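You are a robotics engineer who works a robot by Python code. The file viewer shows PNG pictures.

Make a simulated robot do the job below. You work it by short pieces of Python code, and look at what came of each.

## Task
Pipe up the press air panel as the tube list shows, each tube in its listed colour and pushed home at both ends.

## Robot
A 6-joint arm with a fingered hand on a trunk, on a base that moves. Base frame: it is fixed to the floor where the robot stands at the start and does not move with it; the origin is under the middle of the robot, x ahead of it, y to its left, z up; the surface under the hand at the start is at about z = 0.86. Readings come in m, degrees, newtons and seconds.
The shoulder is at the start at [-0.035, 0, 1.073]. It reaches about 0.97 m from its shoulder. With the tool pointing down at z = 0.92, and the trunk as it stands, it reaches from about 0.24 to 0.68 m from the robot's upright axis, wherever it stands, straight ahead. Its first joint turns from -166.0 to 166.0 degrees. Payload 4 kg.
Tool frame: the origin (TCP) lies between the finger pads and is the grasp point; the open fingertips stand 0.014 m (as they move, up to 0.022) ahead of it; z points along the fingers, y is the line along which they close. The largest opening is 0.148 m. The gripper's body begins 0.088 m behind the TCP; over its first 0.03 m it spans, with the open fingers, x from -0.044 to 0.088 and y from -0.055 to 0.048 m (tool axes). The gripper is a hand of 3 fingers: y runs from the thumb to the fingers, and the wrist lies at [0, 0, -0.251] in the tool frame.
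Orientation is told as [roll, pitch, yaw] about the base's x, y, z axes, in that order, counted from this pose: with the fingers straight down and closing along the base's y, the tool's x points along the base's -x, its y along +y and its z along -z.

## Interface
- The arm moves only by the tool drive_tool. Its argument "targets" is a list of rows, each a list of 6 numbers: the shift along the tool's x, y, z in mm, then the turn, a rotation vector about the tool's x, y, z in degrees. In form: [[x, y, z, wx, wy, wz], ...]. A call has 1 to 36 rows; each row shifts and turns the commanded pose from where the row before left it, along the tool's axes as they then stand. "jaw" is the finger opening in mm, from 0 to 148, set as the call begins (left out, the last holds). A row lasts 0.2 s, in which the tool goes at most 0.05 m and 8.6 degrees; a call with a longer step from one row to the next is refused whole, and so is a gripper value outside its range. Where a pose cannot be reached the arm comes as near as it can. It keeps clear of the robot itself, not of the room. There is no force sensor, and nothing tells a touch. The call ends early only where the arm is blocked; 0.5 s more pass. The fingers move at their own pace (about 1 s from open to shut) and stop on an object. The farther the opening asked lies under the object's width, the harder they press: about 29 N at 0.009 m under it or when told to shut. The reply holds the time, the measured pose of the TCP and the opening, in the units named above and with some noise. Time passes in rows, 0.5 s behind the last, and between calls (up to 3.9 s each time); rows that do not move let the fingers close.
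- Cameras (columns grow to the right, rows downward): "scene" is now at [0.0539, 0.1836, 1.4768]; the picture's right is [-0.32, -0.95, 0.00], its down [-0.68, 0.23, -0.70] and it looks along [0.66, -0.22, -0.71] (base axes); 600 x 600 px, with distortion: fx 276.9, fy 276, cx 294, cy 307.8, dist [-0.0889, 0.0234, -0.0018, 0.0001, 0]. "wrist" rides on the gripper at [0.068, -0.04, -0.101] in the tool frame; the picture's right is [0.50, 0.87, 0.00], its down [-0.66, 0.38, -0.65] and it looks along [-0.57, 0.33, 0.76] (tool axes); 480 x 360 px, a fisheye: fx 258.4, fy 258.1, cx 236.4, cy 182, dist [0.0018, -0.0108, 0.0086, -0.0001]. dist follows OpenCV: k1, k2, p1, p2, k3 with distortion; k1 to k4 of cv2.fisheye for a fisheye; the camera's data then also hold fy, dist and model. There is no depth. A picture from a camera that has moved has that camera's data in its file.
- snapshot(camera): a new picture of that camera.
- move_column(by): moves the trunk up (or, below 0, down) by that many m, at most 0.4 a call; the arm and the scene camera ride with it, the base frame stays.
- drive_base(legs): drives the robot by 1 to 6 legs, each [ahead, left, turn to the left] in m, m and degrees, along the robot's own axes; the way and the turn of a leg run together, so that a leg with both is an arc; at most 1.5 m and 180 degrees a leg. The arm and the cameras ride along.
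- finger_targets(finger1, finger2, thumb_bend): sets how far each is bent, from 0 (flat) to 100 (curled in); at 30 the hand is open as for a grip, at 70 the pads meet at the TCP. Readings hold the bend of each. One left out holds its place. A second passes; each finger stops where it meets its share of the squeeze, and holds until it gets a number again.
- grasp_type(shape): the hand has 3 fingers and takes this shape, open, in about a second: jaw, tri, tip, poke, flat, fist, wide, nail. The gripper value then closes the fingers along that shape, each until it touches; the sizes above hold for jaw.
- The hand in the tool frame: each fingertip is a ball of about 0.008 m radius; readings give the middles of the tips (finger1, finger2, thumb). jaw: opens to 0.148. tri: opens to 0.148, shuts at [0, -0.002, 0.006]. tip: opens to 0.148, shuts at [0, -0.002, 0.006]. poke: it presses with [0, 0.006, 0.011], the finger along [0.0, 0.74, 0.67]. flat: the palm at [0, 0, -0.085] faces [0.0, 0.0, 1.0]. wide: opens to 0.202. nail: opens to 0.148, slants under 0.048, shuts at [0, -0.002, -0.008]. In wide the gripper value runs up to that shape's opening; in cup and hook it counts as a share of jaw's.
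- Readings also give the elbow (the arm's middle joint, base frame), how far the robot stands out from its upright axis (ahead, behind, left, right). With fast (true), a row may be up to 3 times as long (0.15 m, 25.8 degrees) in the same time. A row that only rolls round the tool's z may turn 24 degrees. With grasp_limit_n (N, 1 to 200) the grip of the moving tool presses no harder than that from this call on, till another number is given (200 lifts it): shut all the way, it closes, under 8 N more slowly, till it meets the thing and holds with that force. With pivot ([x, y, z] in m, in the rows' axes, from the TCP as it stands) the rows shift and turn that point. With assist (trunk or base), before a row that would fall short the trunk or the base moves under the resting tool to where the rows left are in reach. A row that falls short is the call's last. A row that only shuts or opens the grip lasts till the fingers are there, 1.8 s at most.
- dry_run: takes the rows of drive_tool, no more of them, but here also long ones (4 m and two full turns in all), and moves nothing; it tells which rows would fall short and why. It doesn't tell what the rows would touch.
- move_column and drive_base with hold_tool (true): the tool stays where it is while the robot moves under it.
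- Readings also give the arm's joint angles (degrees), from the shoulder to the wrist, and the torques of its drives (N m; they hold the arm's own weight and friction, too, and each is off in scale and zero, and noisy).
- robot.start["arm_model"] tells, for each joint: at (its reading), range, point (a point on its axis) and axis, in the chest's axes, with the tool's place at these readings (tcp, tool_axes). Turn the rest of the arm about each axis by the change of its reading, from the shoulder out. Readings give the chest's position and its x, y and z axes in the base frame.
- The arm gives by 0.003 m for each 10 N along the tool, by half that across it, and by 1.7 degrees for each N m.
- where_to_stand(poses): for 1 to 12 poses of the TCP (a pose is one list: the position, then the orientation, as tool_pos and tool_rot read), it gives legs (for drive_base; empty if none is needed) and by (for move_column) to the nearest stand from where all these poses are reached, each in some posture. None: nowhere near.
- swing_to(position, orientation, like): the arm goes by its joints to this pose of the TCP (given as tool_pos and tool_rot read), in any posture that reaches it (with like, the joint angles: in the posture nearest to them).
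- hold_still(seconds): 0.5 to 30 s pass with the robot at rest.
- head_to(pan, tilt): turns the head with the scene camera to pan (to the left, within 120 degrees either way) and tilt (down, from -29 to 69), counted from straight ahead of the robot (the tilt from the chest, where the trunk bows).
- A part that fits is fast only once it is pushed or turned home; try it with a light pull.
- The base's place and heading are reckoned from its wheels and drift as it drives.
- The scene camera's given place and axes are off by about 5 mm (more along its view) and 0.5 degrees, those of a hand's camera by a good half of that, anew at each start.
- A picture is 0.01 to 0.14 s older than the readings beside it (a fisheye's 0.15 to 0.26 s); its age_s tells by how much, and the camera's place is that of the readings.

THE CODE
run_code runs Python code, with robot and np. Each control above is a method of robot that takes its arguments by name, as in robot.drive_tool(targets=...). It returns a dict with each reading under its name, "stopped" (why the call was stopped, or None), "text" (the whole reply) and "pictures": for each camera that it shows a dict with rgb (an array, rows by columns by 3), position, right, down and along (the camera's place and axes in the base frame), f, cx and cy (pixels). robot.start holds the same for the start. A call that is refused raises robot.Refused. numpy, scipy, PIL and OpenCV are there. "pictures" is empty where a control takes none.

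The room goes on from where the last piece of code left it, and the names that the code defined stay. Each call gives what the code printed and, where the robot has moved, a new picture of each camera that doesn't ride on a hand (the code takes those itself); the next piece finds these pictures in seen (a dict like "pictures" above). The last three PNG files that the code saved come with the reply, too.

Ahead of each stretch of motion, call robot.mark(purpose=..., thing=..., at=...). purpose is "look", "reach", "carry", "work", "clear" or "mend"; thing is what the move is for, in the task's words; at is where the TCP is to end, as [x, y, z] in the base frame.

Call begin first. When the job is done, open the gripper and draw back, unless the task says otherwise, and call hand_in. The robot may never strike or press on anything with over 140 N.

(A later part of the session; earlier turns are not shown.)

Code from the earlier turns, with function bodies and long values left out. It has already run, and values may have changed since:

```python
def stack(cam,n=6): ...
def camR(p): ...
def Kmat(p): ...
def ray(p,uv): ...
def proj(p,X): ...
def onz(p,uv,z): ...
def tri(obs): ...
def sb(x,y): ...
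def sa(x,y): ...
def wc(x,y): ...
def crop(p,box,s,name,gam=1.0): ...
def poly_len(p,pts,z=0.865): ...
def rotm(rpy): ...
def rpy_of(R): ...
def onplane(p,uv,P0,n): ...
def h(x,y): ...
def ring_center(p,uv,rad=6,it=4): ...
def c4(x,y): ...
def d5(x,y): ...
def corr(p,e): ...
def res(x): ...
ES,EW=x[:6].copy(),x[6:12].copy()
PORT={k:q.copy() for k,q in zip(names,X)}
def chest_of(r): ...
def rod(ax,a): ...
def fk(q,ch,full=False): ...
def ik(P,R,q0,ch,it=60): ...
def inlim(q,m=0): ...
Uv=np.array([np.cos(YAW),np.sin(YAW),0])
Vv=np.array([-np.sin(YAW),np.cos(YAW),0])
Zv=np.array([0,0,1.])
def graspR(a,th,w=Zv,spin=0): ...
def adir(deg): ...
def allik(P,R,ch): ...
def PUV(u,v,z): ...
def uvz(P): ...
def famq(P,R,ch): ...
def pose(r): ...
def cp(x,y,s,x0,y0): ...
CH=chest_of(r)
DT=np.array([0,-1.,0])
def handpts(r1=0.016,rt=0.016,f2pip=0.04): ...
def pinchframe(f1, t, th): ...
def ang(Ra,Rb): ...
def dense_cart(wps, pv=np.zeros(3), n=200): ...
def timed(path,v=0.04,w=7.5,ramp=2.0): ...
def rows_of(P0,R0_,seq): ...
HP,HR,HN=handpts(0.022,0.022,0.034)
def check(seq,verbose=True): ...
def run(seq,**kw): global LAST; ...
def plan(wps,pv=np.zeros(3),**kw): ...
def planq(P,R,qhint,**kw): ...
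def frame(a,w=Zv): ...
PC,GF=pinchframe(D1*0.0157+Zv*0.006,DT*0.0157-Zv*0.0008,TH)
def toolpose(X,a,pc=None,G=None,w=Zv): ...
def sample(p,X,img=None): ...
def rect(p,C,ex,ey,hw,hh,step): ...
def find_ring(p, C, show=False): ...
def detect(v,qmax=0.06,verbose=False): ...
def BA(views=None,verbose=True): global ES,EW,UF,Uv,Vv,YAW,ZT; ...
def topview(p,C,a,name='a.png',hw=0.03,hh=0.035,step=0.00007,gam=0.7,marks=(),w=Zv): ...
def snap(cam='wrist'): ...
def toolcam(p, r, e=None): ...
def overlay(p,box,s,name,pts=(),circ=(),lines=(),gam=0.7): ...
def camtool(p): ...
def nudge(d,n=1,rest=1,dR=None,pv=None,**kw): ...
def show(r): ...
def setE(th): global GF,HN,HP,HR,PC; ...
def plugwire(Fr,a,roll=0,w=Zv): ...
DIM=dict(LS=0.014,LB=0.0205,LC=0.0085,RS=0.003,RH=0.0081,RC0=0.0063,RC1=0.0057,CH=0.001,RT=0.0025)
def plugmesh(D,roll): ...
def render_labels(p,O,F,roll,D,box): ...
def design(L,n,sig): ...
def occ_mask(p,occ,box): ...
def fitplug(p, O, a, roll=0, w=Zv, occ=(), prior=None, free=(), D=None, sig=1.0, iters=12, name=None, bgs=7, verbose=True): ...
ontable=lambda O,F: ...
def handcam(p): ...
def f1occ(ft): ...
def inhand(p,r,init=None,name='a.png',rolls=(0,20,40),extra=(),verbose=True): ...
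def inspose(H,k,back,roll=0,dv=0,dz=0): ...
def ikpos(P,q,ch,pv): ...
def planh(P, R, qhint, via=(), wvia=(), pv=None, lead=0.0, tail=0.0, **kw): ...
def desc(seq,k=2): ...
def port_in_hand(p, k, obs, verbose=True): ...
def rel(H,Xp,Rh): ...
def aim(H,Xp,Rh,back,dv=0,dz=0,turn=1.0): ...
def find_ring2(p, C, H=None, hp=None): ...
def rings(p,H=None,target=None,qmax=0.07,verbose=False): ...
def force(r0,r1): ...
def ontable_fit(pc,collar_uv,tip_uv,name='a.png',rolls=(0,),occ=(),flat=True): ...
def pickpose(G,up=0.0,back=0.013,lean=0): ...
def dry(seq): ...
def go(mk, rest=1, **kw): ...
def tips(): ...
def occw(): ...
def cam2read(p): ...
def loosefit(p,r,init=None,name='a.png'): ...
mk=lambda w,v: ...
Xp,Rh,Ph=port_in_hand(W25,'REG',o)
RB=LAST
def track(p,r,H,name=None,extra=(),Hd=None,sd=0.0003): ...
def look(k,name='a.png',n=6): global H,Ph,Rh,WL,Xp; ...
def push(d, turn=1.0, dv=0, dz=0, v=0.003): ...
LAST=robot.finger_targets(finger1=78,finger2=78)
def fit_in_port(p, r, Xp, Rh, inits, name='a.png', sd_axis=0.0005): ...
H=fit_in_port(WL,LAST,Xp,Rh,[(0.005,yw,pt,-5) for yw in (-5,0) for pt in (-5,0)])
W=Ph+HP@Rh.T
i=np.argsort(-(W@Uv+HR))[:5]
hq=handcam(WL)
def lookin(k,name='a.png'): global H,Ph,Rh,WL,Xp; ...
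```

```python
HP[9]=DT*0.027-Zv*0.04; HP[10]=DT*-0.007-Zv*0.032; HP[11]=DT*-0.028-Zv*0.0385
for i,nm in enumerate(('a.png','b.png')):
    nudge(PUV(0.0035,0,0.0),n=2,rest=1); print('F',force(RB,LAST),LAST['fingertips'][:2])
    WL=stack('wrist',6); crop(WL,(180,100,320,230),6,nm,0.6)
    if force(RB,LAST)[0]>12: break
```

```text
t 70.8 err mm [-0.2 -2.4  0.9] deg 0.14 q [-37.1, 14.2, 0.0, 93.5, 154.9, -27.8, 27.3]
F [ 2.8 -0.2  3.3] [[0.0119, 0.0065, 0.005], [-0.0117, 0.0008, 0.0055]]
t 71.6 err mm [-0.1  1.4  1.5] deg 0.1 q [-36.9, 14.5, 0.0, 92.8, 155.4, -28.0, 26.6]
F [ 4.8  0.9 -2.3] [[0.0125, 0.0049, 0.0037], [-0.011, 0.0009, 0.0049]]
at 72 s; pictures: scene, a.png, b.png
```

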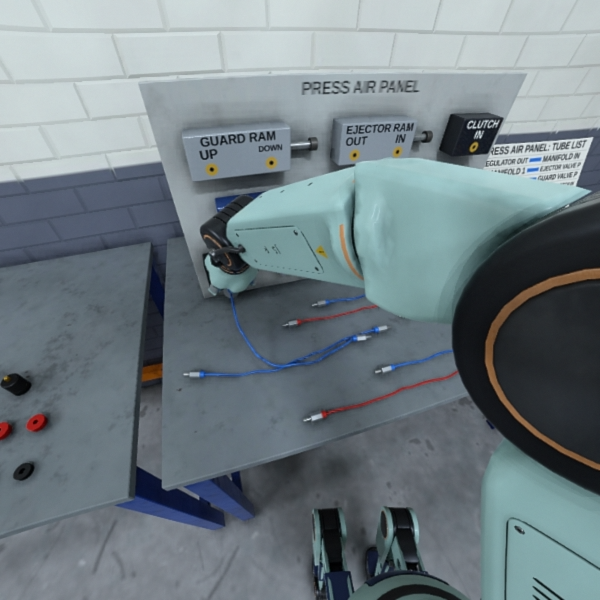

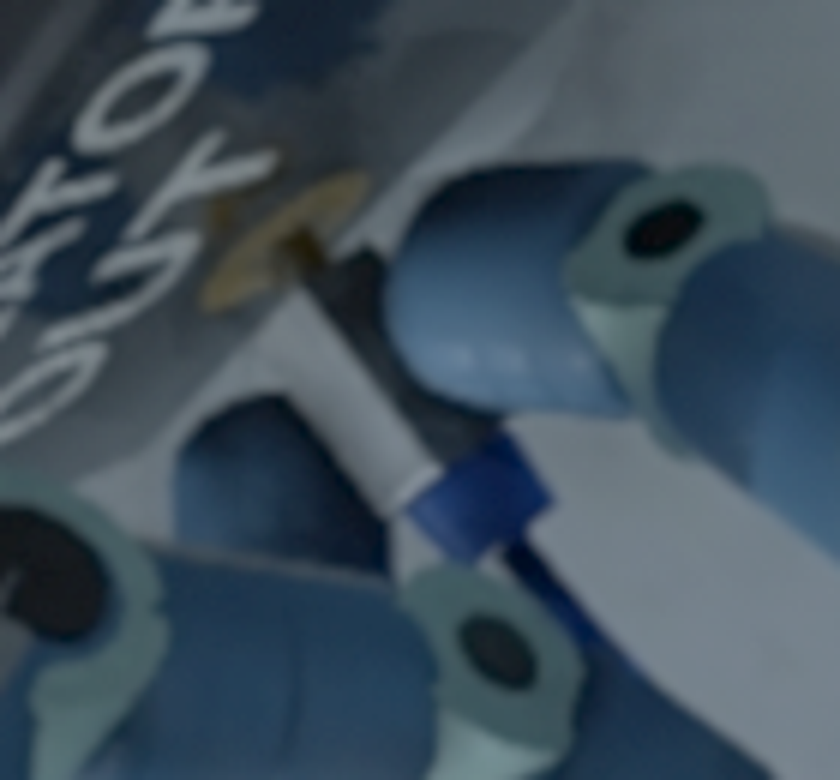

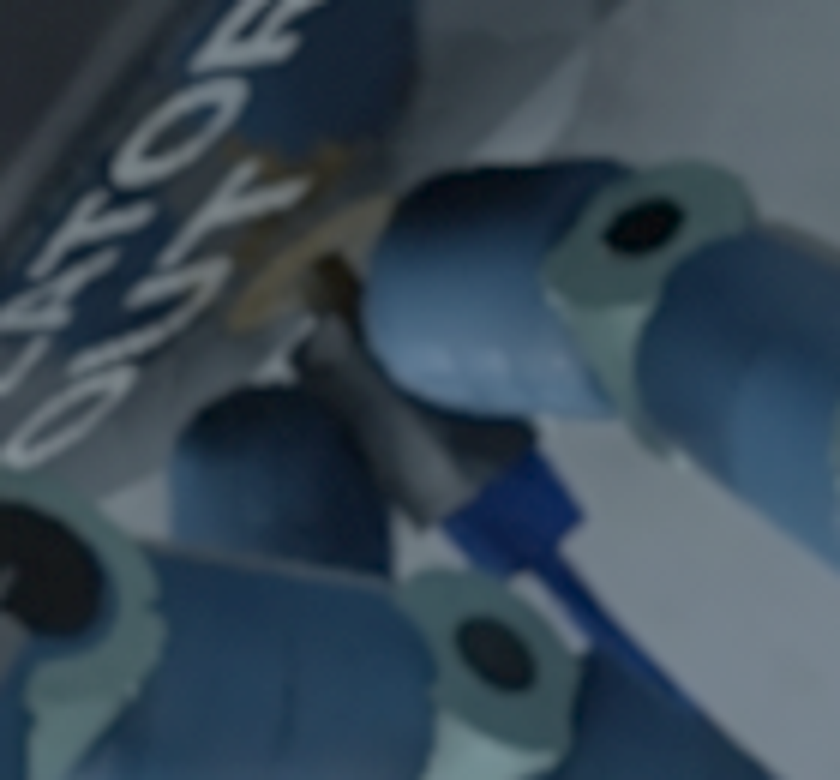

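```python
LAST=robot.finger_targets(finger1=62,finger2=62); show(LAST); print('F',force(RB,LAST))
WL=stack('wrist',6); crop(WL,(180,100,320,230),7,'a.png',0.6)
```

```text
72.6 fingers [62.0, 62.0, 100.0] [[0.0219, 0.012, 0.0061], [-0.0215, 0.0108, 0.0068], [-0.0001, 0.0276, -0.0385]] 0.0366
F [-2.6 -0.3  3.3]
at 73 s; pictures: scene, a.png
```

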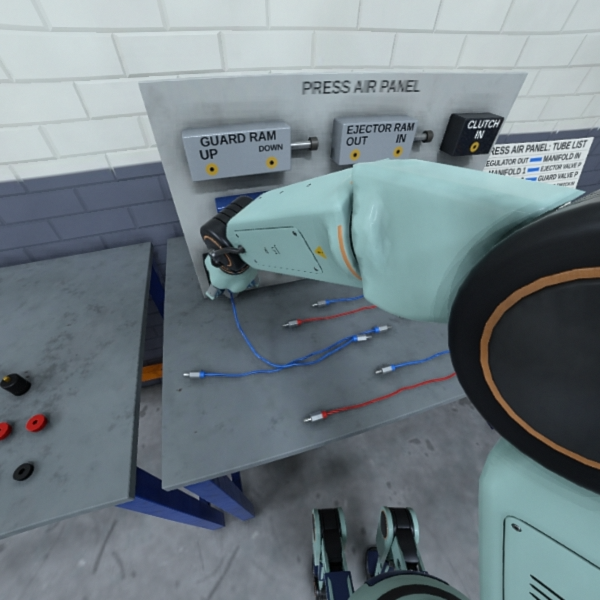

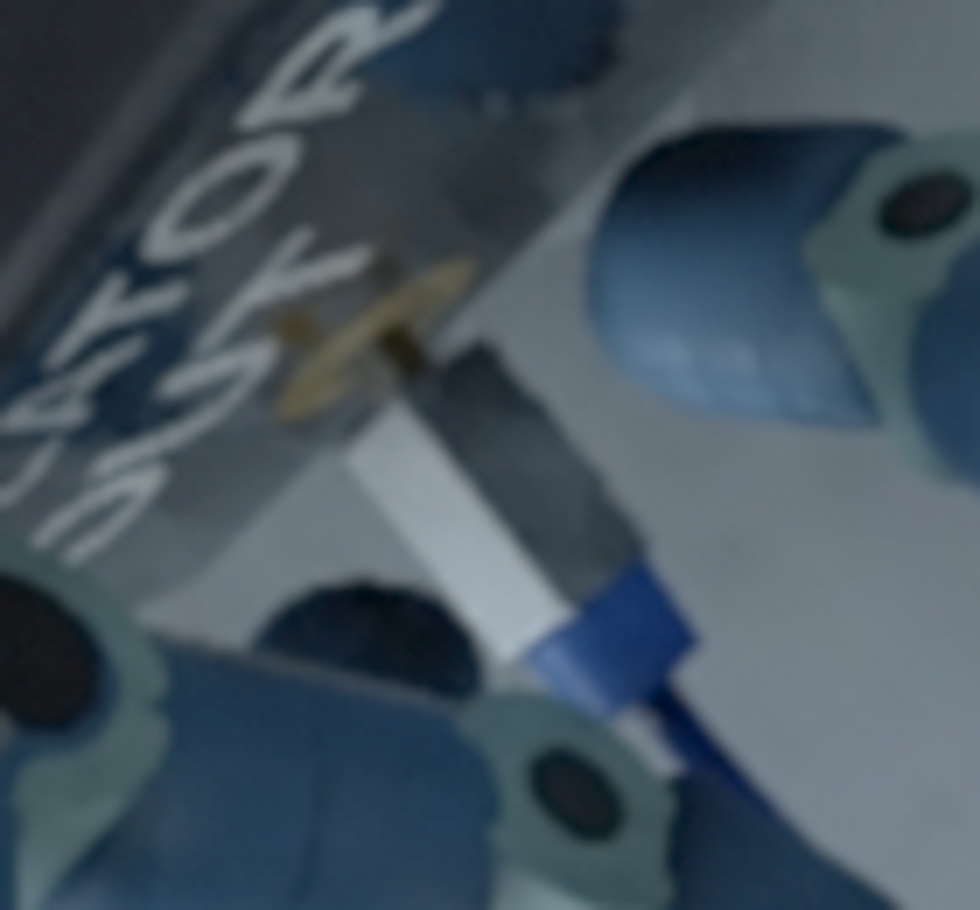

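```python
o=rings(WL,None,None,qmax=0.2,verbose=True)
o={'REG':np.array(cp(376,340,7,180,100))}
Xp,Rh,Ph=port_in_hand(WL,'REG',o)
H=fit_in_port(WL,LAST,Xp,Rh,[(0.009,0,0,0),(0.009,0,4,0)]); rel(H,Xp,Rh)
def handto(Xh,pc,Rh,roll=None):
    # put tool point pc on hand-frame point Xh, fingers square to the port axis
    P0,R0_=pose(LAST); Rn=frame(Uv,Zv if roll is None else Zv*np.cos(np.radians(roll))-Vv*np.sin(np.radians(roll)))@GF.T; dR=Rh.T@Rn
    return P0+R0_@(Xh-dR@pc),R0_@dR
PB=np.array([0,0.0063,0.006])
P,R=handto(H['O']-H['a']*0.0365-Rh.T@Zv*0.0005,PB,Rh); seq=plan([(P,R)],pv=PB,v=0.012,w=4); check(seq)
```

```text
REG [-3.2 -0.7] q 0.282 r 9.2 False
rings ['REG'] cam shift uvz mm [-0.7  2.   1.3] res px [-0.02  0.02]
pinch in plug frame [-11.   -2.   -1.8] in-hand yaw,pitch [-12.9  13.6] roll 58 rms 4.5
tip-port uvz mm [ 8.7 -0.2  0.8] yaw,pitch [-3.8  5.3]
rows 6 ok True ikerr 0.0 qend [-43.  11. 106. 113. -26.  78.] min [-43.  11.  93. 113. -28.  27.] max [-37.  15. 106. 155. -24.  78.] step [ 1.  1.  3. 11.  1. 13.] zmin 0.9273 umax 0.6163
at 73 s; pictures: a.png
```

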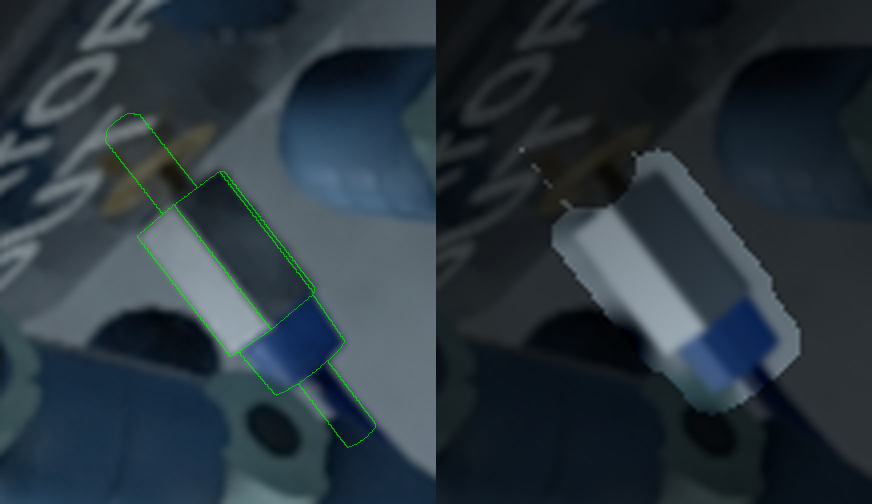

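```python
HW=dict(O=Ph+Rh@H['O'],a=Rh@H['a'],roll=H['roll'])
run(seq+[seq[-1]])
LAST=robot.finger_targets(finger1=67.5,finger2=67.5); show(LAST); RB=LAST
def lookfree(k,name='a.png',inits=None):
    # plug sitting in port k, not held
    global H,Xp,Rh,Ph,WL,HW
    WL=stack('wrist',6); Pc,Rc=camtool(WL); H=dict(O=Rc.T@(HW['O']-Pc),a=Rc.T@HW['a'],roll=HW['roll']); H['tip']=H['O']+H['a']*0.014
    o=rings(WL,H,k)
    Xp,Rh,Ph=port_in_hand(WL,k,o,False) if o else (Rc.T@(PORT[k]-Pc),Rc,Pc)
    dep=(HW['O']-PORT[k])@Uv+0.014; yw,pt=np.degrees(uvz(HW['a'])[1:])
    H=fit_in_port(WL,LAST,Xp,Rh,inits or [(dep,yw,pt,HW['roll']),(min(dep+0.003,0.014),0,0,HW['roll'])],name); HW=dict(O=Ph+Rh@H['O'],a=Rh@H['a'],roll=H['roll']); return rel(H,Xp,Rh)
lookfree('REG'); crop(WL,(160,80,320,230),6,'b.png',0.6)
```

```text
t 74.2 err mm [0.4 0.8 1. ] deg 0.23 q [-42.8, 10.8, 0.0, 105.0, 113.0, -26.0, 77.2]
75.0 fingers [67.0, 67.0, 100.0] [[0.0116, 0.0068, 0.0065], [-0.0115, 0.0063, 0.0062], [0.0, 0.0282, -0.0382]] 0.0355
  REG [-0.2  0.2] q 0.036 r 9.7 True
pinch in plug frame [-37.3   0.4   0.5] in-hand yaw,pitch [-3.   6.1] roll 55 rms 3.5
tip-port uvz mm [ 9.1 -0.5  0.9] yaw,pitch [-3.2  6.1]
at 75 s; pictures: scene, a.png, b.png
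```

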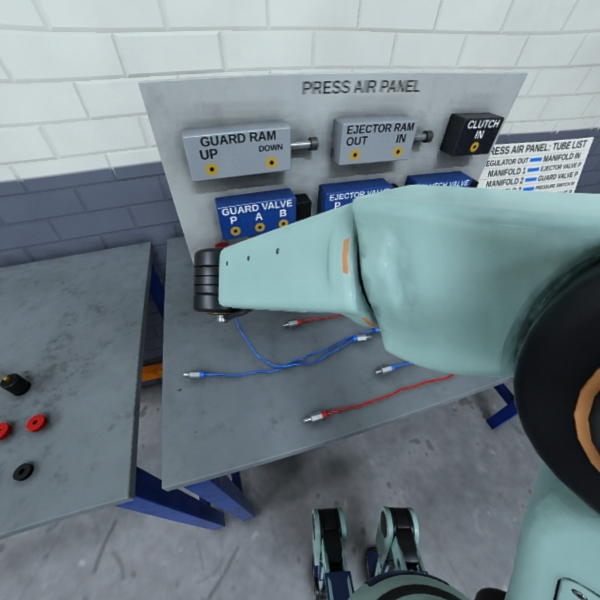

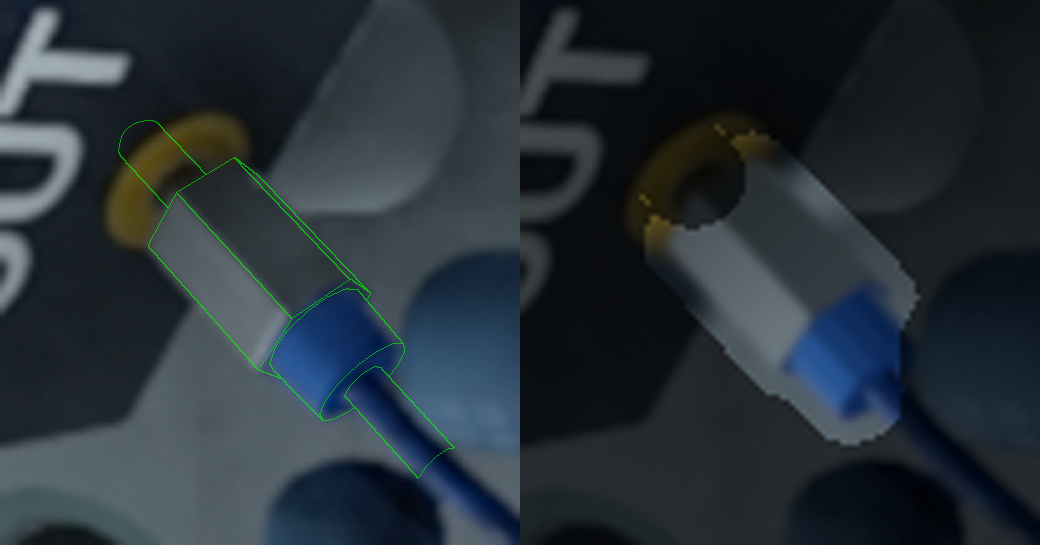

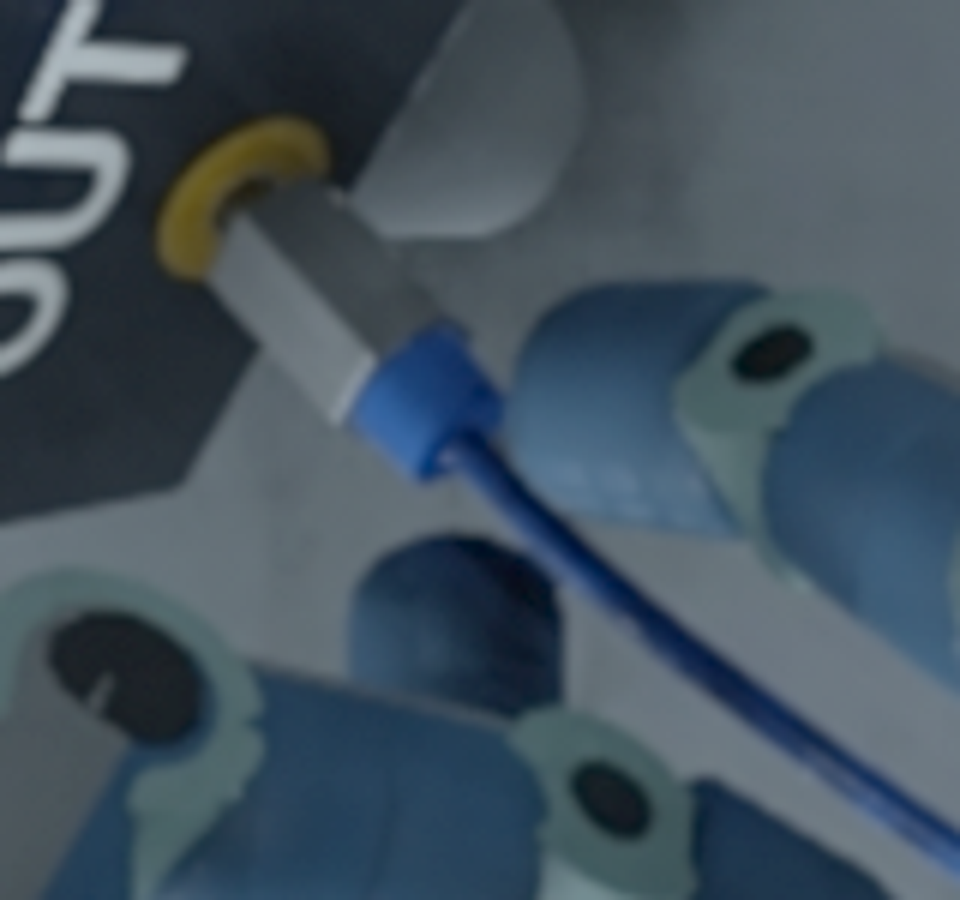

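```python
for d in ((0.006,-0.0004,0.0005),(0.003,-0.0004,0.0006),(0.003,-0.0003,0.0005)):
    nudge(PUV(*d),n=2,rest=1); F_=force(RB,LAST); print('F',F_,LAST['fingertips'][:2]); e=lookfree('REG')
    if F_[0]>14 or e[0]>13.5: break
crop(WL,(160,80,320,230),6,'b.png',0.6)
```

```text
t 76.1 err mm [ 0.2 -3.6  0.1] deg 0.14 q [-42.3, 11.4, 0.0, 103.9, 114.1, -25.9, 75.8]
F [0.  0.6 0.8] [[0.0116, 0.0068, 0.0065], [-0.0115, 0.0063, 0.0062]]
  REG [-2.   0.4] q 0.047 r 9.69 True
pinch in plug frame [-31.3   0.3  -1.1] in-hand yaw,pitch [-2.4  5.5] roll 55 rms 3.7
tip-port uvz mm [ 9.2 -0.2  0.9] yaw,pitch [-2.7  5.5]
t 77.2 err mm [-0.4  2.9  0.9] deg 0.14 q [-42.2, 11.9, 0.0, 103.2, 114.6, -25.8, 75.1]
F [-0.4  0.2  1. ] [[0.0116, 0.0068, 0.0065], [-0.0111, 0.0061, 0.0074]]
  REG [-1.3 -0.9] q 0.04 r 9.64 True
pinch in plug frame [-27.   -0.2  -3.2] in-hand yaw,pitch [-3.7  3.1] roll 55 rms 3.7
tip-port uvz mm [ 8.9 -0.3  0.6] yaw,pitch [-4.   3.1]
t 78.2 err mm [-0.6 -1.1 -0.4] deg 0.14 q [-42.0, 12.0, 0.0, 102.8, 115.4, -25.8, 74.2]
F [0.3 0.4 2. ] [[0.0104, 0.0077, 0.0071], [-0.0118, 0.0077, 0.0041]]
  REG [-1.5  0.8] q 0.047 r 9.51 True
pinch in plug frame [-26.8  -0.4  -2.4] in-hand yaw,pitch [-3.9  2.8] roll 55 rms 3.6
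tip-port uvz mm [ 8.9 -0.3  0.5] yaw,pitch [-4.2  2.8]
at 78 s; pictures: scene, a.png, b.png
```

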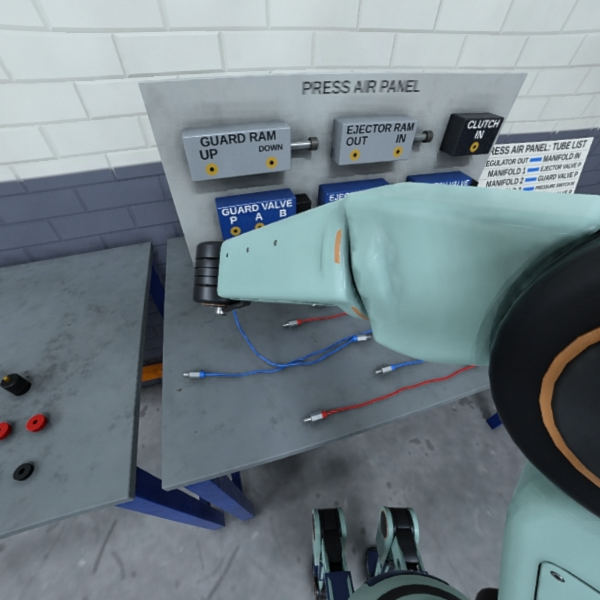

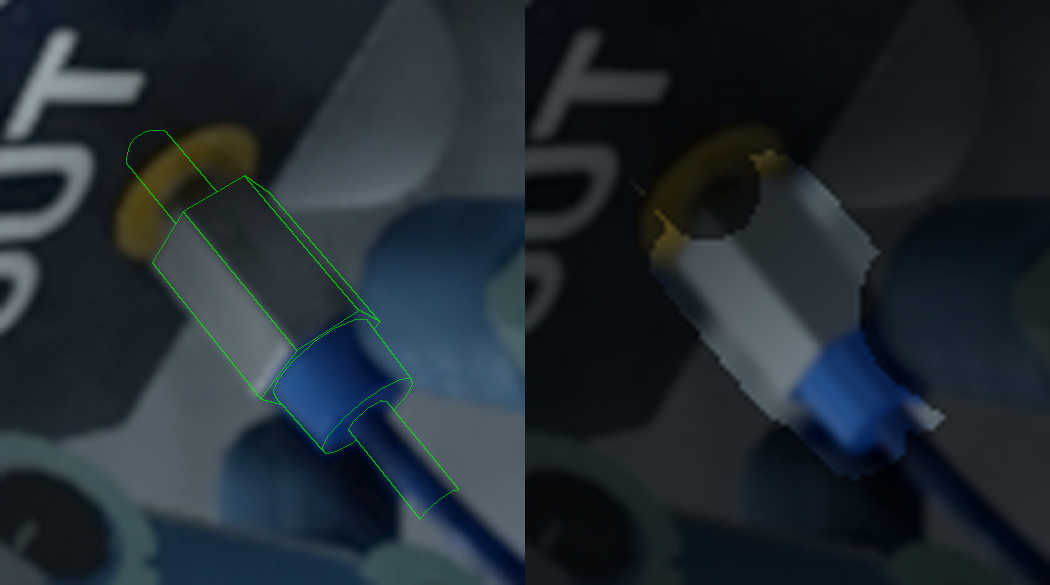

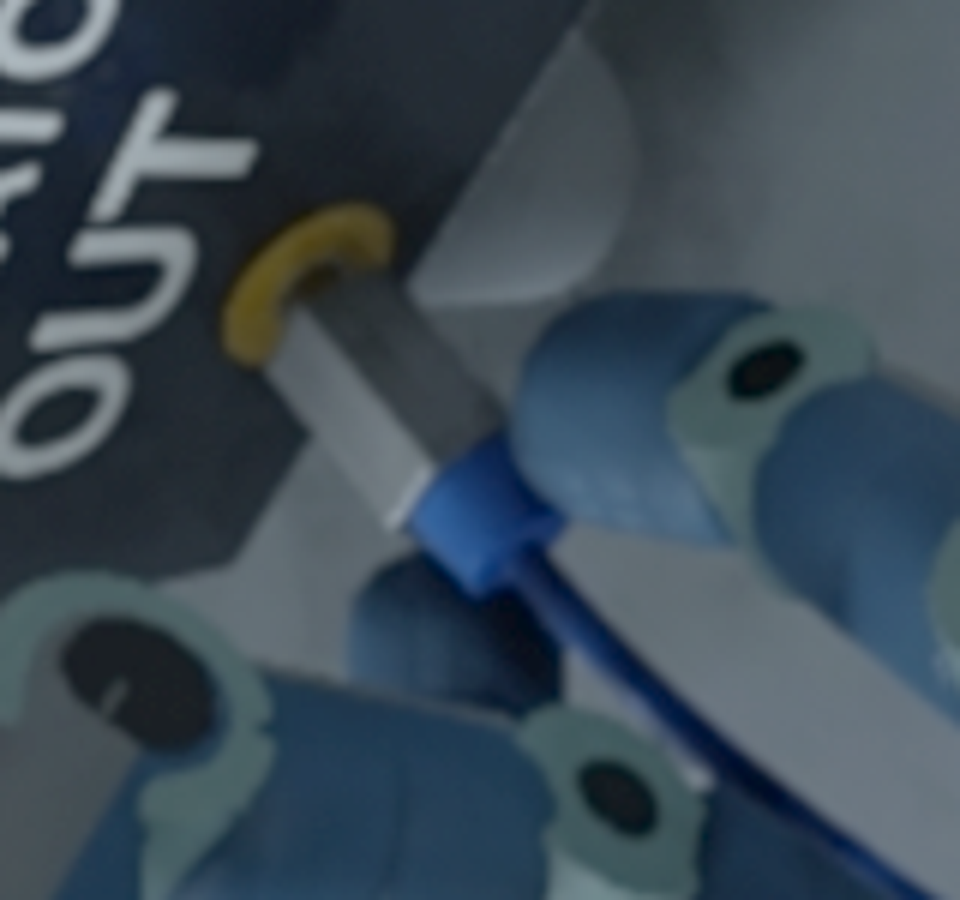

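```python
for d in ((0.003,-0.0003,0.0008),(0.003,-0.0002,0.0005),(0.003,0,0.0)):
    nudge(PUV(*d),n=2,rest=1); F_=force(RB,LAST); print('F',F_,LAST['fingertips'][:2]); e=lookfree('REG')
    if F_[0]>14 or e[0]>13.5: break
crop(WL,(160,80,320,230),6,'b.png',0.6)
```

```text
t 79.2 err mm [-0.8 -0.1 -0.5] deg 0.1 q [-41.9, 12.3, 0.0, 102.2, 116.2, -25.8, 73.3]
F [ 2.8 -1.7  2.1] [[0.0168, 0.0033, 0.0053], [-0.011, 0.0062, 0.008]]
  REG [-1.7  0.1] q 0.059 r 9.72 True
pinch in plug frame [-22.3  -1.3  -0.8] in-hand yaw,pitch [-0.1  1.3] roll 55 rms 3.7
tip-port uvz mm [9.1 0.2 0.3] yaw,pitch [-0.4  1.2]
t 80.3 err mm [ 0.2  2.3 -1.3] deg 0.0 q [-41.7, 12.7, 0.0, 101.5, 116.7, -25.8, 72.6]
F [ 1.8 -1.1  6.1] [[0.0115, 0.0116, 0.0071], [-0.0125, 0.0064, 0.0067]]
  REG [-2.9  2.9] q 0.06 r 9.55 True
pinch in plug frame [-20.    2.1  -6.2] in-hand yaw,pitch [ 0.  -3.6] roll 1 rms 3.9
tip-port uvz mm [ 7.6  0.1 -0.3] yaw,pitch [-0.2 -3.5]
t 81.4 err mm [-0.4 -0.4  1.8] deg 0.22 q [-41.6, 13.0, 0.0, 100.8, 117.3, -25.8, 71.9]
F [ 2.7 -3.5  0.5] [[0.0118, 0.0209, 0.0078], [-0.0098, 0.0049, 0.006]]
  REG [-1.1 -1.9] q 0.026 r 9.19 True
pinch in plug frame [-20.    2.6  -4.1] in-hand yaw,pitch [1.2 4.5] roll 4 rms 3.2
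tip-port uvz mm [8.9 0.6 0.9] yaw,pitch [1.1 4.6]
at 81 s; pictures: scene, a.png, b.png
```

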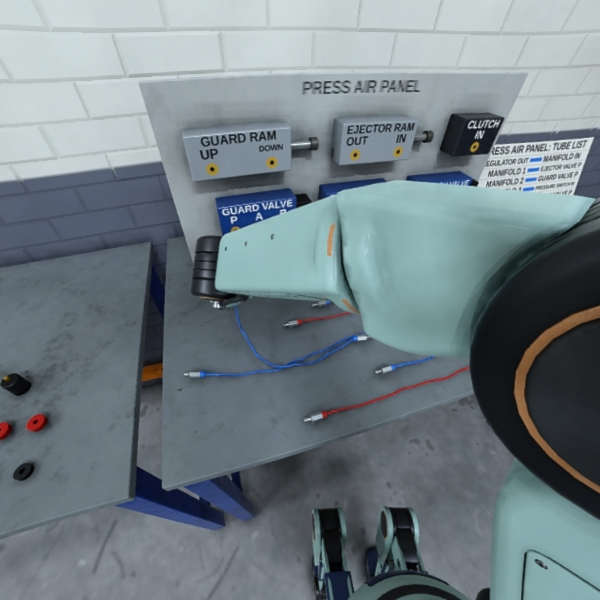

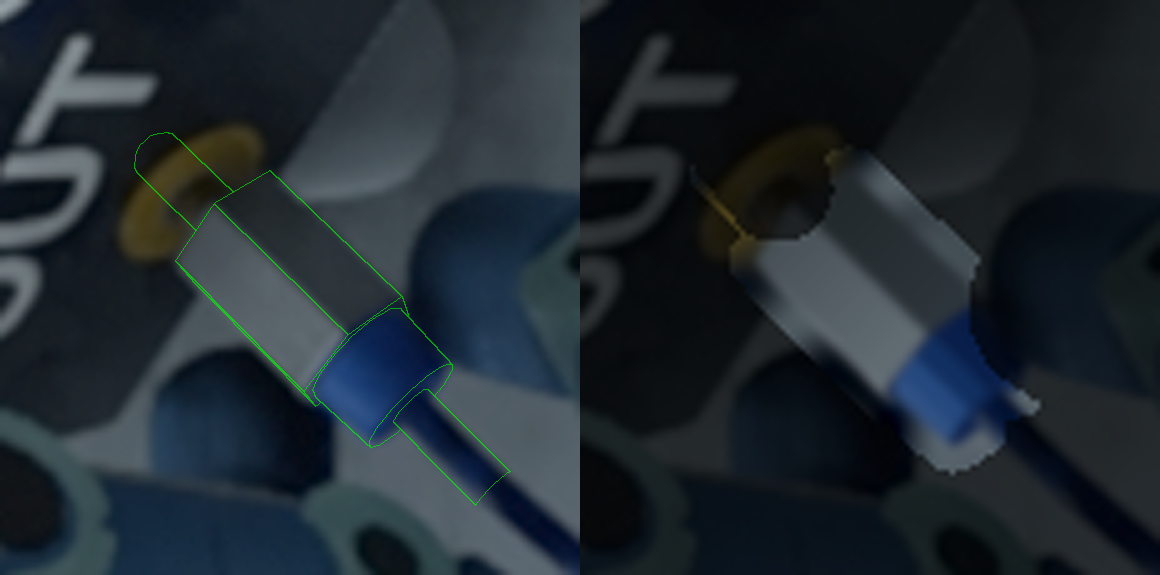

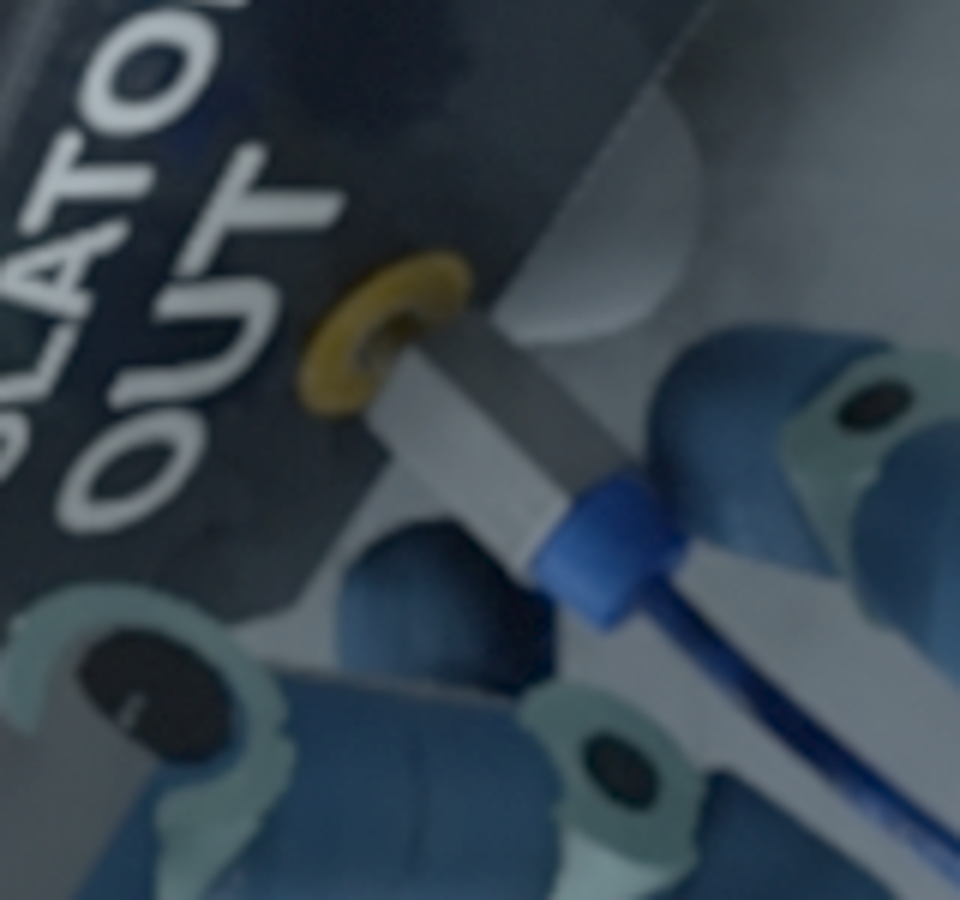

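```python
def Gth(th):
    t=np.radians(th); a_=np.array([0,-np.cos(t),np.sin(t)]); w_=np.array([0,-np.sin(t),-np.cos(t)]); return np.c_[a_,np.cross(w_,a_),w_]
P3=np.array([0,0,0.006])
def tripose(k,s,th,roll=0,dv=0,dz=0):
    # tips' centre on the port axis, s in front of the face
    w=Zv*np.cos(np.radians(roll))-Vv*np.sin(np.radians(roll)); return toolpose(PORT[k]-Uv*s+Vv*dv+Zv*dz,Uv,pc=P3,G=Gth(th),w=w)
for th in (60,70,80):
    print(th,[(k,[q.tolist() for q in allik(*tripose(k,0.019,th),CH) if q[3]>0]) for k in ('REG','MIN','M2','GP','EP')])
Pc,Rc=camtool(WL); print(uvz(Ph-Pc)*1000,uvz(Ph-pose(LAST)[0])*1000)
```

```text
60 [('REG', [[-43.0, 12.0, 113.0, 62.0, -30.0, 127.0]]), ('MIN', [[-20.0, 6.0, 120.0, 16.0, -18.0, 163.0]]), ('M2', [[-1.0, 7.0, 117.0, 138.0, 20.0, 32.0]]), ('GP', [[-41.0, 1.0, 106.0, 96.0, -24.0, 88.0]]), ('EP', [[-9.0, -4.0, 109.0, 67.0, 7.0, 107.0]])]
70 [('REG', [[-43.0, 15.0, 118.0, 42.0, -42.0, 147.0]]), ('MIN', [[-20.0, 8.0, 125.0, 7.0, -36.0, 171.0]]), ('M2', [[-0.0, 9.0, 122.0, 153.0, 36.0, 16.0]]), ('GP', [[-41.0, 2.0, 113.0, 60.0, -29.0, 124.0]]), ('EP', [[-8.0, -4.0, 117.0, 151.0, 17.0, 23.0]])]
80 [('REG', [[-43.0, 19.0, 121.0, 32.0, -57.0, 157.0]]), ('MIN', [[-20.0, 13.0, 129.0, 4.0, -53.0, 174.0]]), ('M2', [[0.0, 14.0, 125.0, 159.0, 53.0, 10.0]]), ('GP', [[-41.0, 4.0, 119.0, 39.0, -41.0, 144.0]]), ('EP', [[-7.0, -1.0, 122.0, 163.0, 34.0, 11.0]])]
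[0.4079 1.5407 1.1725] [-0.3579 -0.1141  0.9054]
at 81 s; pictures: none, as the robot has not moved
```

```python
P0,R0_=pose(LAST); off=P0-Ph
def shifted(PR,off): return PR[0]+off,PR[1]
w1=(P0-Uv*0.016+Zv*0.005,R0_); w2=shifted(tripose('REG',0.040,60,dz=0.003),off); w3=shifted(tripose('REG',0.032,72,dz=-0.001),off); w4=shifted(tripose('REG',0.0195,72,dz=-0.001),off)
seq=plan([w1,w2,w3,w4],pv=P3,v=0.012,w=4.5); check(seq); print(dry(seq))
robot.mark(purpose="work",thing="push blue tube home in REGULATOR OUT",at=[float(v) for v in w4[0]+Uv*0.005])
run(seq+[seq[-1]],jaw=30); show(LAST); RB=LAST
WL=stack('wrist',6); crop(WL,(160,80,320,230),6,'b.png',0.6)
Pc,Rc=camtool(WL); overlay(corr(WL,EW),(160,80,320,230),6,'a.png',lines=plugwire(HW['O'],HW['a']),circ=[(Pc+Rc@np.array(f),0.008) for f in LAST['fingertips']],pts=[PORT['REG']],gam=0.6)
```

```text
rows 11 ok True ikerr 0.0 qend [-43.  16. 120.  39. -45. 150.] min [-44.   9. 101.  39. -46.  72.] max [-42.  16. 122. 117. -25. 150.] step [ 1.  2.  4. 17.  5. 17.] zmin 0.921 umax 0.606
True
t 84.0 err mm [ 1.  -1.4 -1.4] deg 0.29 q [-42.7, 15.8, 0.0, 119.2, 38.7, -45.4, 150.2]
84.0 jaw [62.0, 62.0, 61.0] [[0.0205, 0.0108, 0.0053], [-0.02, 0.0122, 0.0056], [0.0004, -0.0231, 0.0062]] 0.0307
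at 84 s; pictures: scene, b.png, a.png
```

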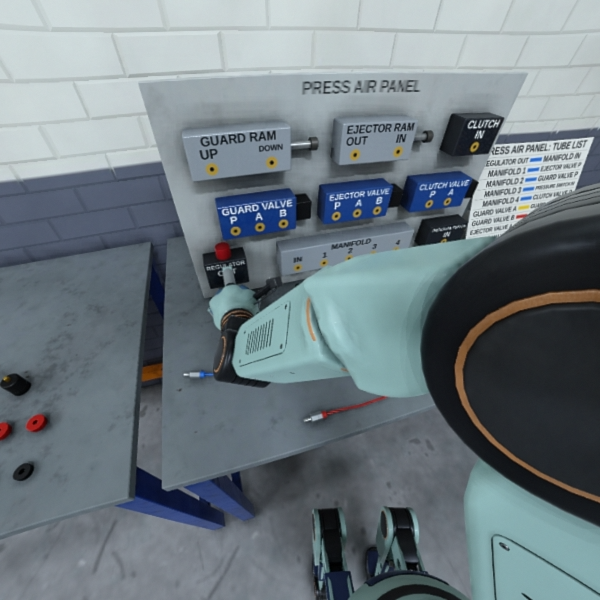

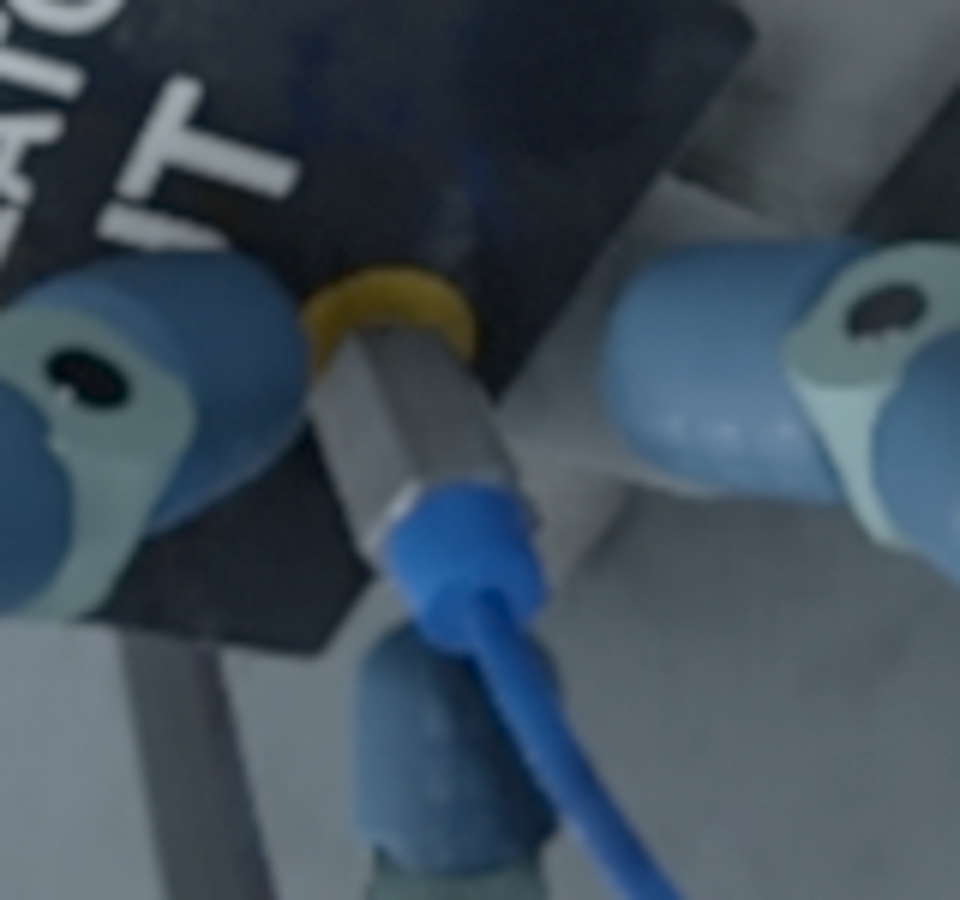

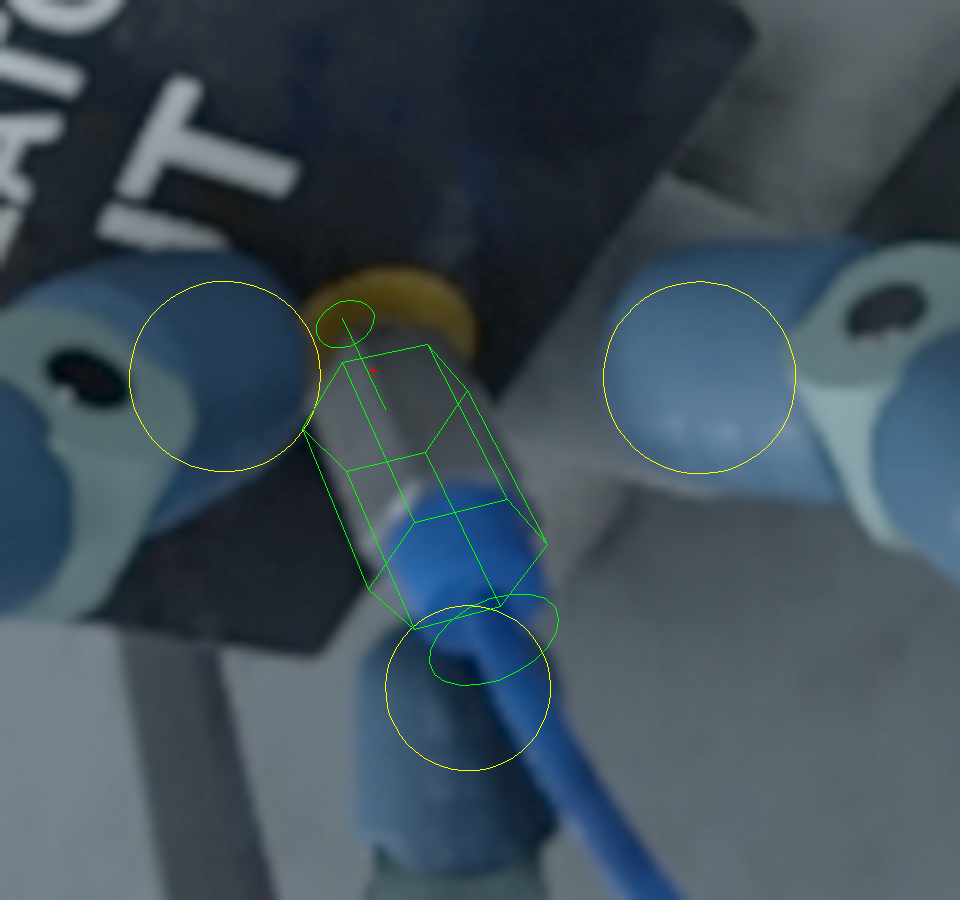

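```python
def occ3(ft):
    t=np.array(ft[2]); d=t+np.array([0,-0.008,-0.019]); return f1occ(ft)+[(t+np.array([0.001,0,0]),0.0098)]+[(t+(d-t)*k+np.array([0.001,0,0]),0.011) for k in (0.4,1.0)]
o={'REG':np.array(cp(388,340,6,160,80))}; Xp,Rh,Ph=port_in_hand(WL,'REG',o)
H=fit_in_port(WL,LAST,Xp,Rh,[(0.009,0,3,4),(0.009,0,0,4)]); rel(H,Xp,Rh)
c=H['O']-H['a']*0.014; d=Rh@(c-P3); print('centre offset',uvz(d)*1000,'port axis offset',uvz(Rh@(Xp-P3))*1000)
```

```text
rings ['REG'] cam shift uvz mm [-1.7  2.6  0.5] res px [-0.02  0.03]
pinch in plug frame [-21.9  -3.2 -10.5] in-hand yaw,pitch [ -4.1 -21.2] roll 1 rms 5.0
tip-port uvz mm [10.   0.1  1.6] yaw,pitch [-3.9  6. ]
centre offset [2.8912 2.1192 0.6439] port axis offset [20.7158  0.1546  1.9474]
at 84 s; pictures: a.png
```

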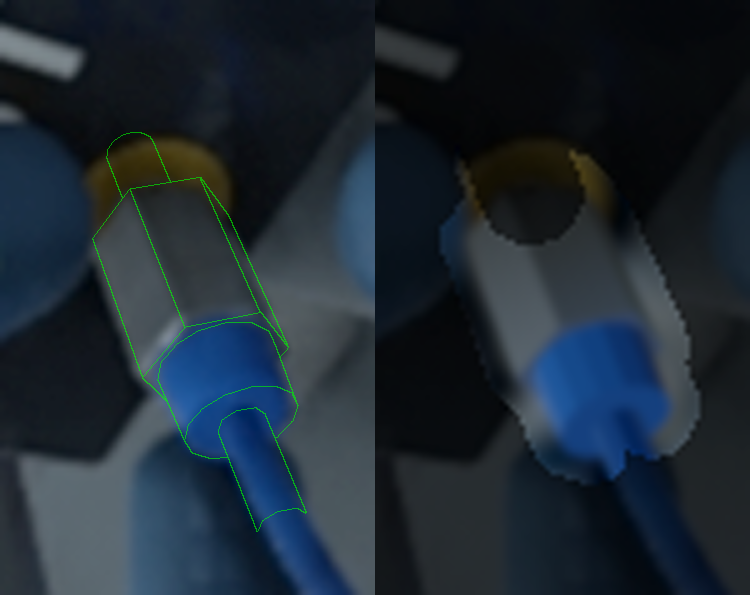

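```python
nudge(PUV(0.0025,0.0007,0.0017),n=1,rest=0); RB=LAST
LAST=robot.drive_tool(targets=[[0]*6],jaw=0); show(LAST); print('F',force(RB,LAST))
Wt=stack('wrist',4); crop(Wt,(170,90,310,220),5,'a.png',0.6)
for i in range(3):
    nudge(Uv*0.003,n=2,rest=0); F_=force(RB,LAST); print('F',F_,LAST['fingertips'],LAST['opening'])
    if F_[0]>22: break
WL=stack('wrist',6); crop(WL,(170,90,310,220),5,'b.png',0.6)
```

```text
t 84.7 err mm [-0.6  0.1  1.1] deg 0.0 q [-42.6, 15.8, 0.0, 118.7, 38.9, -45.0, 149.8]
86.2 jaw [68.0, 67.0, 66.0] [[0.0113, 0.0069, 0.0049], [-0.0116, 0.0073, 0.0042], [-0.0004, -0.0122, 0.0052]] 0.0135
F [-4.8 -0.9  0.3]
t 86.8 err mm [-3.  -0.5  1. ] deg 0.17 q [-42.4, 16.0, 0.0, 118.3, 38.8, -44.7, 149.7]
F [ 4.4 -1.  -1.5] [[0.0113, 0.0069, 0.0049], [-0.0116, 0.0073, 0.0042], [0.0003, -0.0123, 0.0044]] 0.0144
t 87.5 err mm [-1.9 -0.2  0.1] deg 0.1 q [-42.4, 16.1, 0.0, 118.0, 38.8, -44.4, 149.6]
F [ 6.1 -0.3 -0.6] [[0.0113, 0.0069, 0.0049], [-0.0116, 0.0073, 0.0042], [0.0002, -0.0105, 0.0046]] 0.0145
t 88.3 err mm [-0.8 -0.6  0.3] deg 0.1 q [-42.3, 16.2, 0.0, 117.7, 38.9, -44.2, 149.5]
F [ 9.3 -0.1 -0.3] [[0.0101, 0.0076, 0.0044], [-0.0116, 0.0073, 0.0042], [0.0002, -0.0105, 0.0046]] 0.0146
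at 88 s; pictures: scene, a.png, b.png
```

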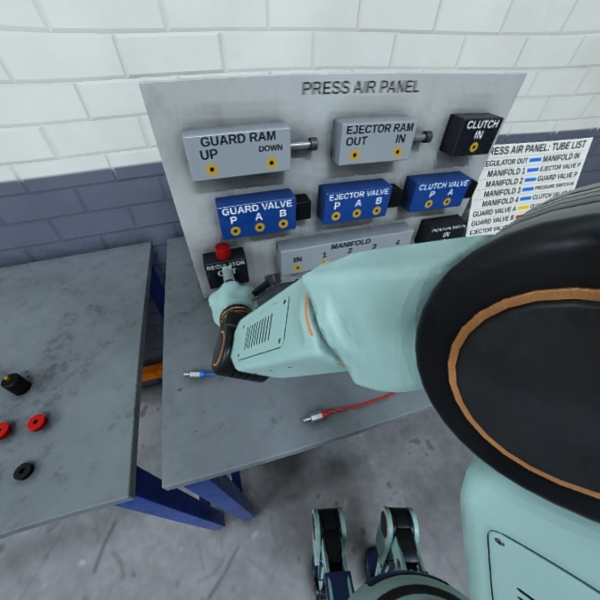

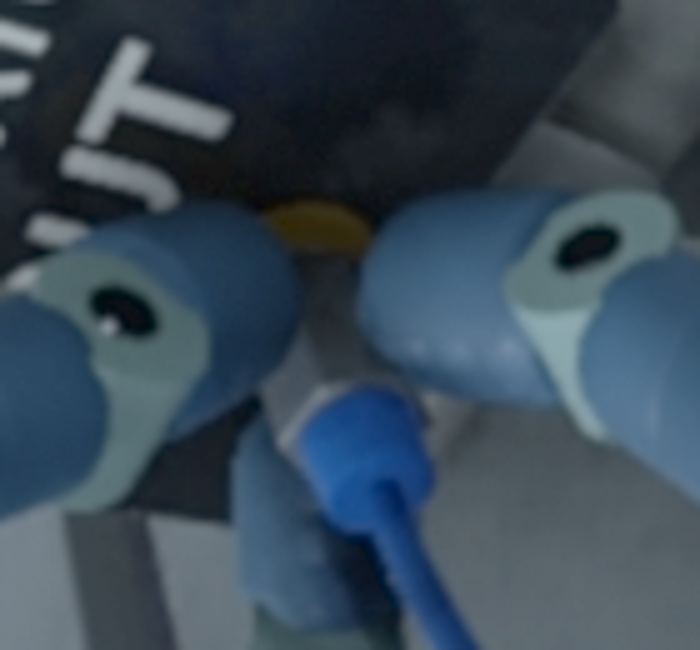

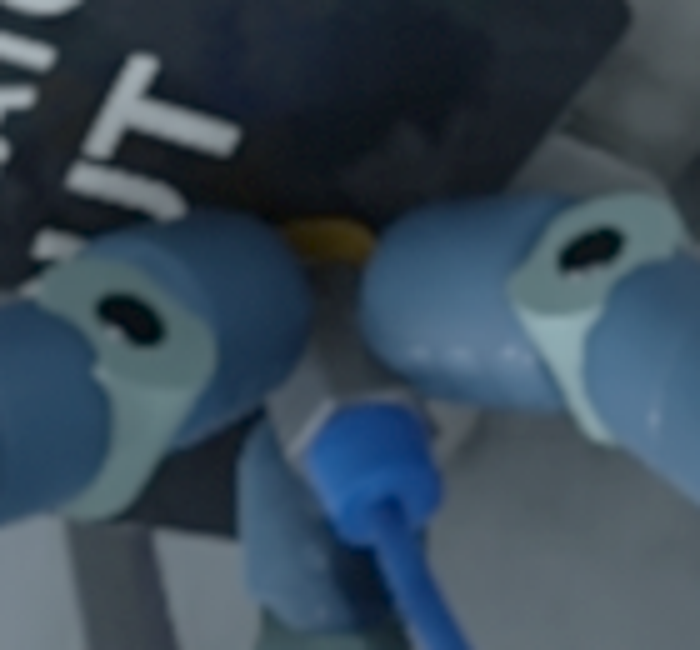

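```python
from PIL import Image
ps=stack('scene',6); pw=stack('wrist',6)
Image.fromarray(ps['rgb'].astype(np.uint8)).resize((1200,1200),Image.LANCZOS).save('s.png')
Image.fromarray(pw['rgb'].astype(np.uint8)).resize((1440,1080),Image.LANCZOS).save('w.png')
print(P3, uvz(tips().mean(0)), uvz(PORT['REG']))
```

```text
[0.    0.    0.006] [0.6074 0.1831 0.9432] [0.6202 0.1829 0.9438]
at 88 s; pictures: s.png, w.png
```

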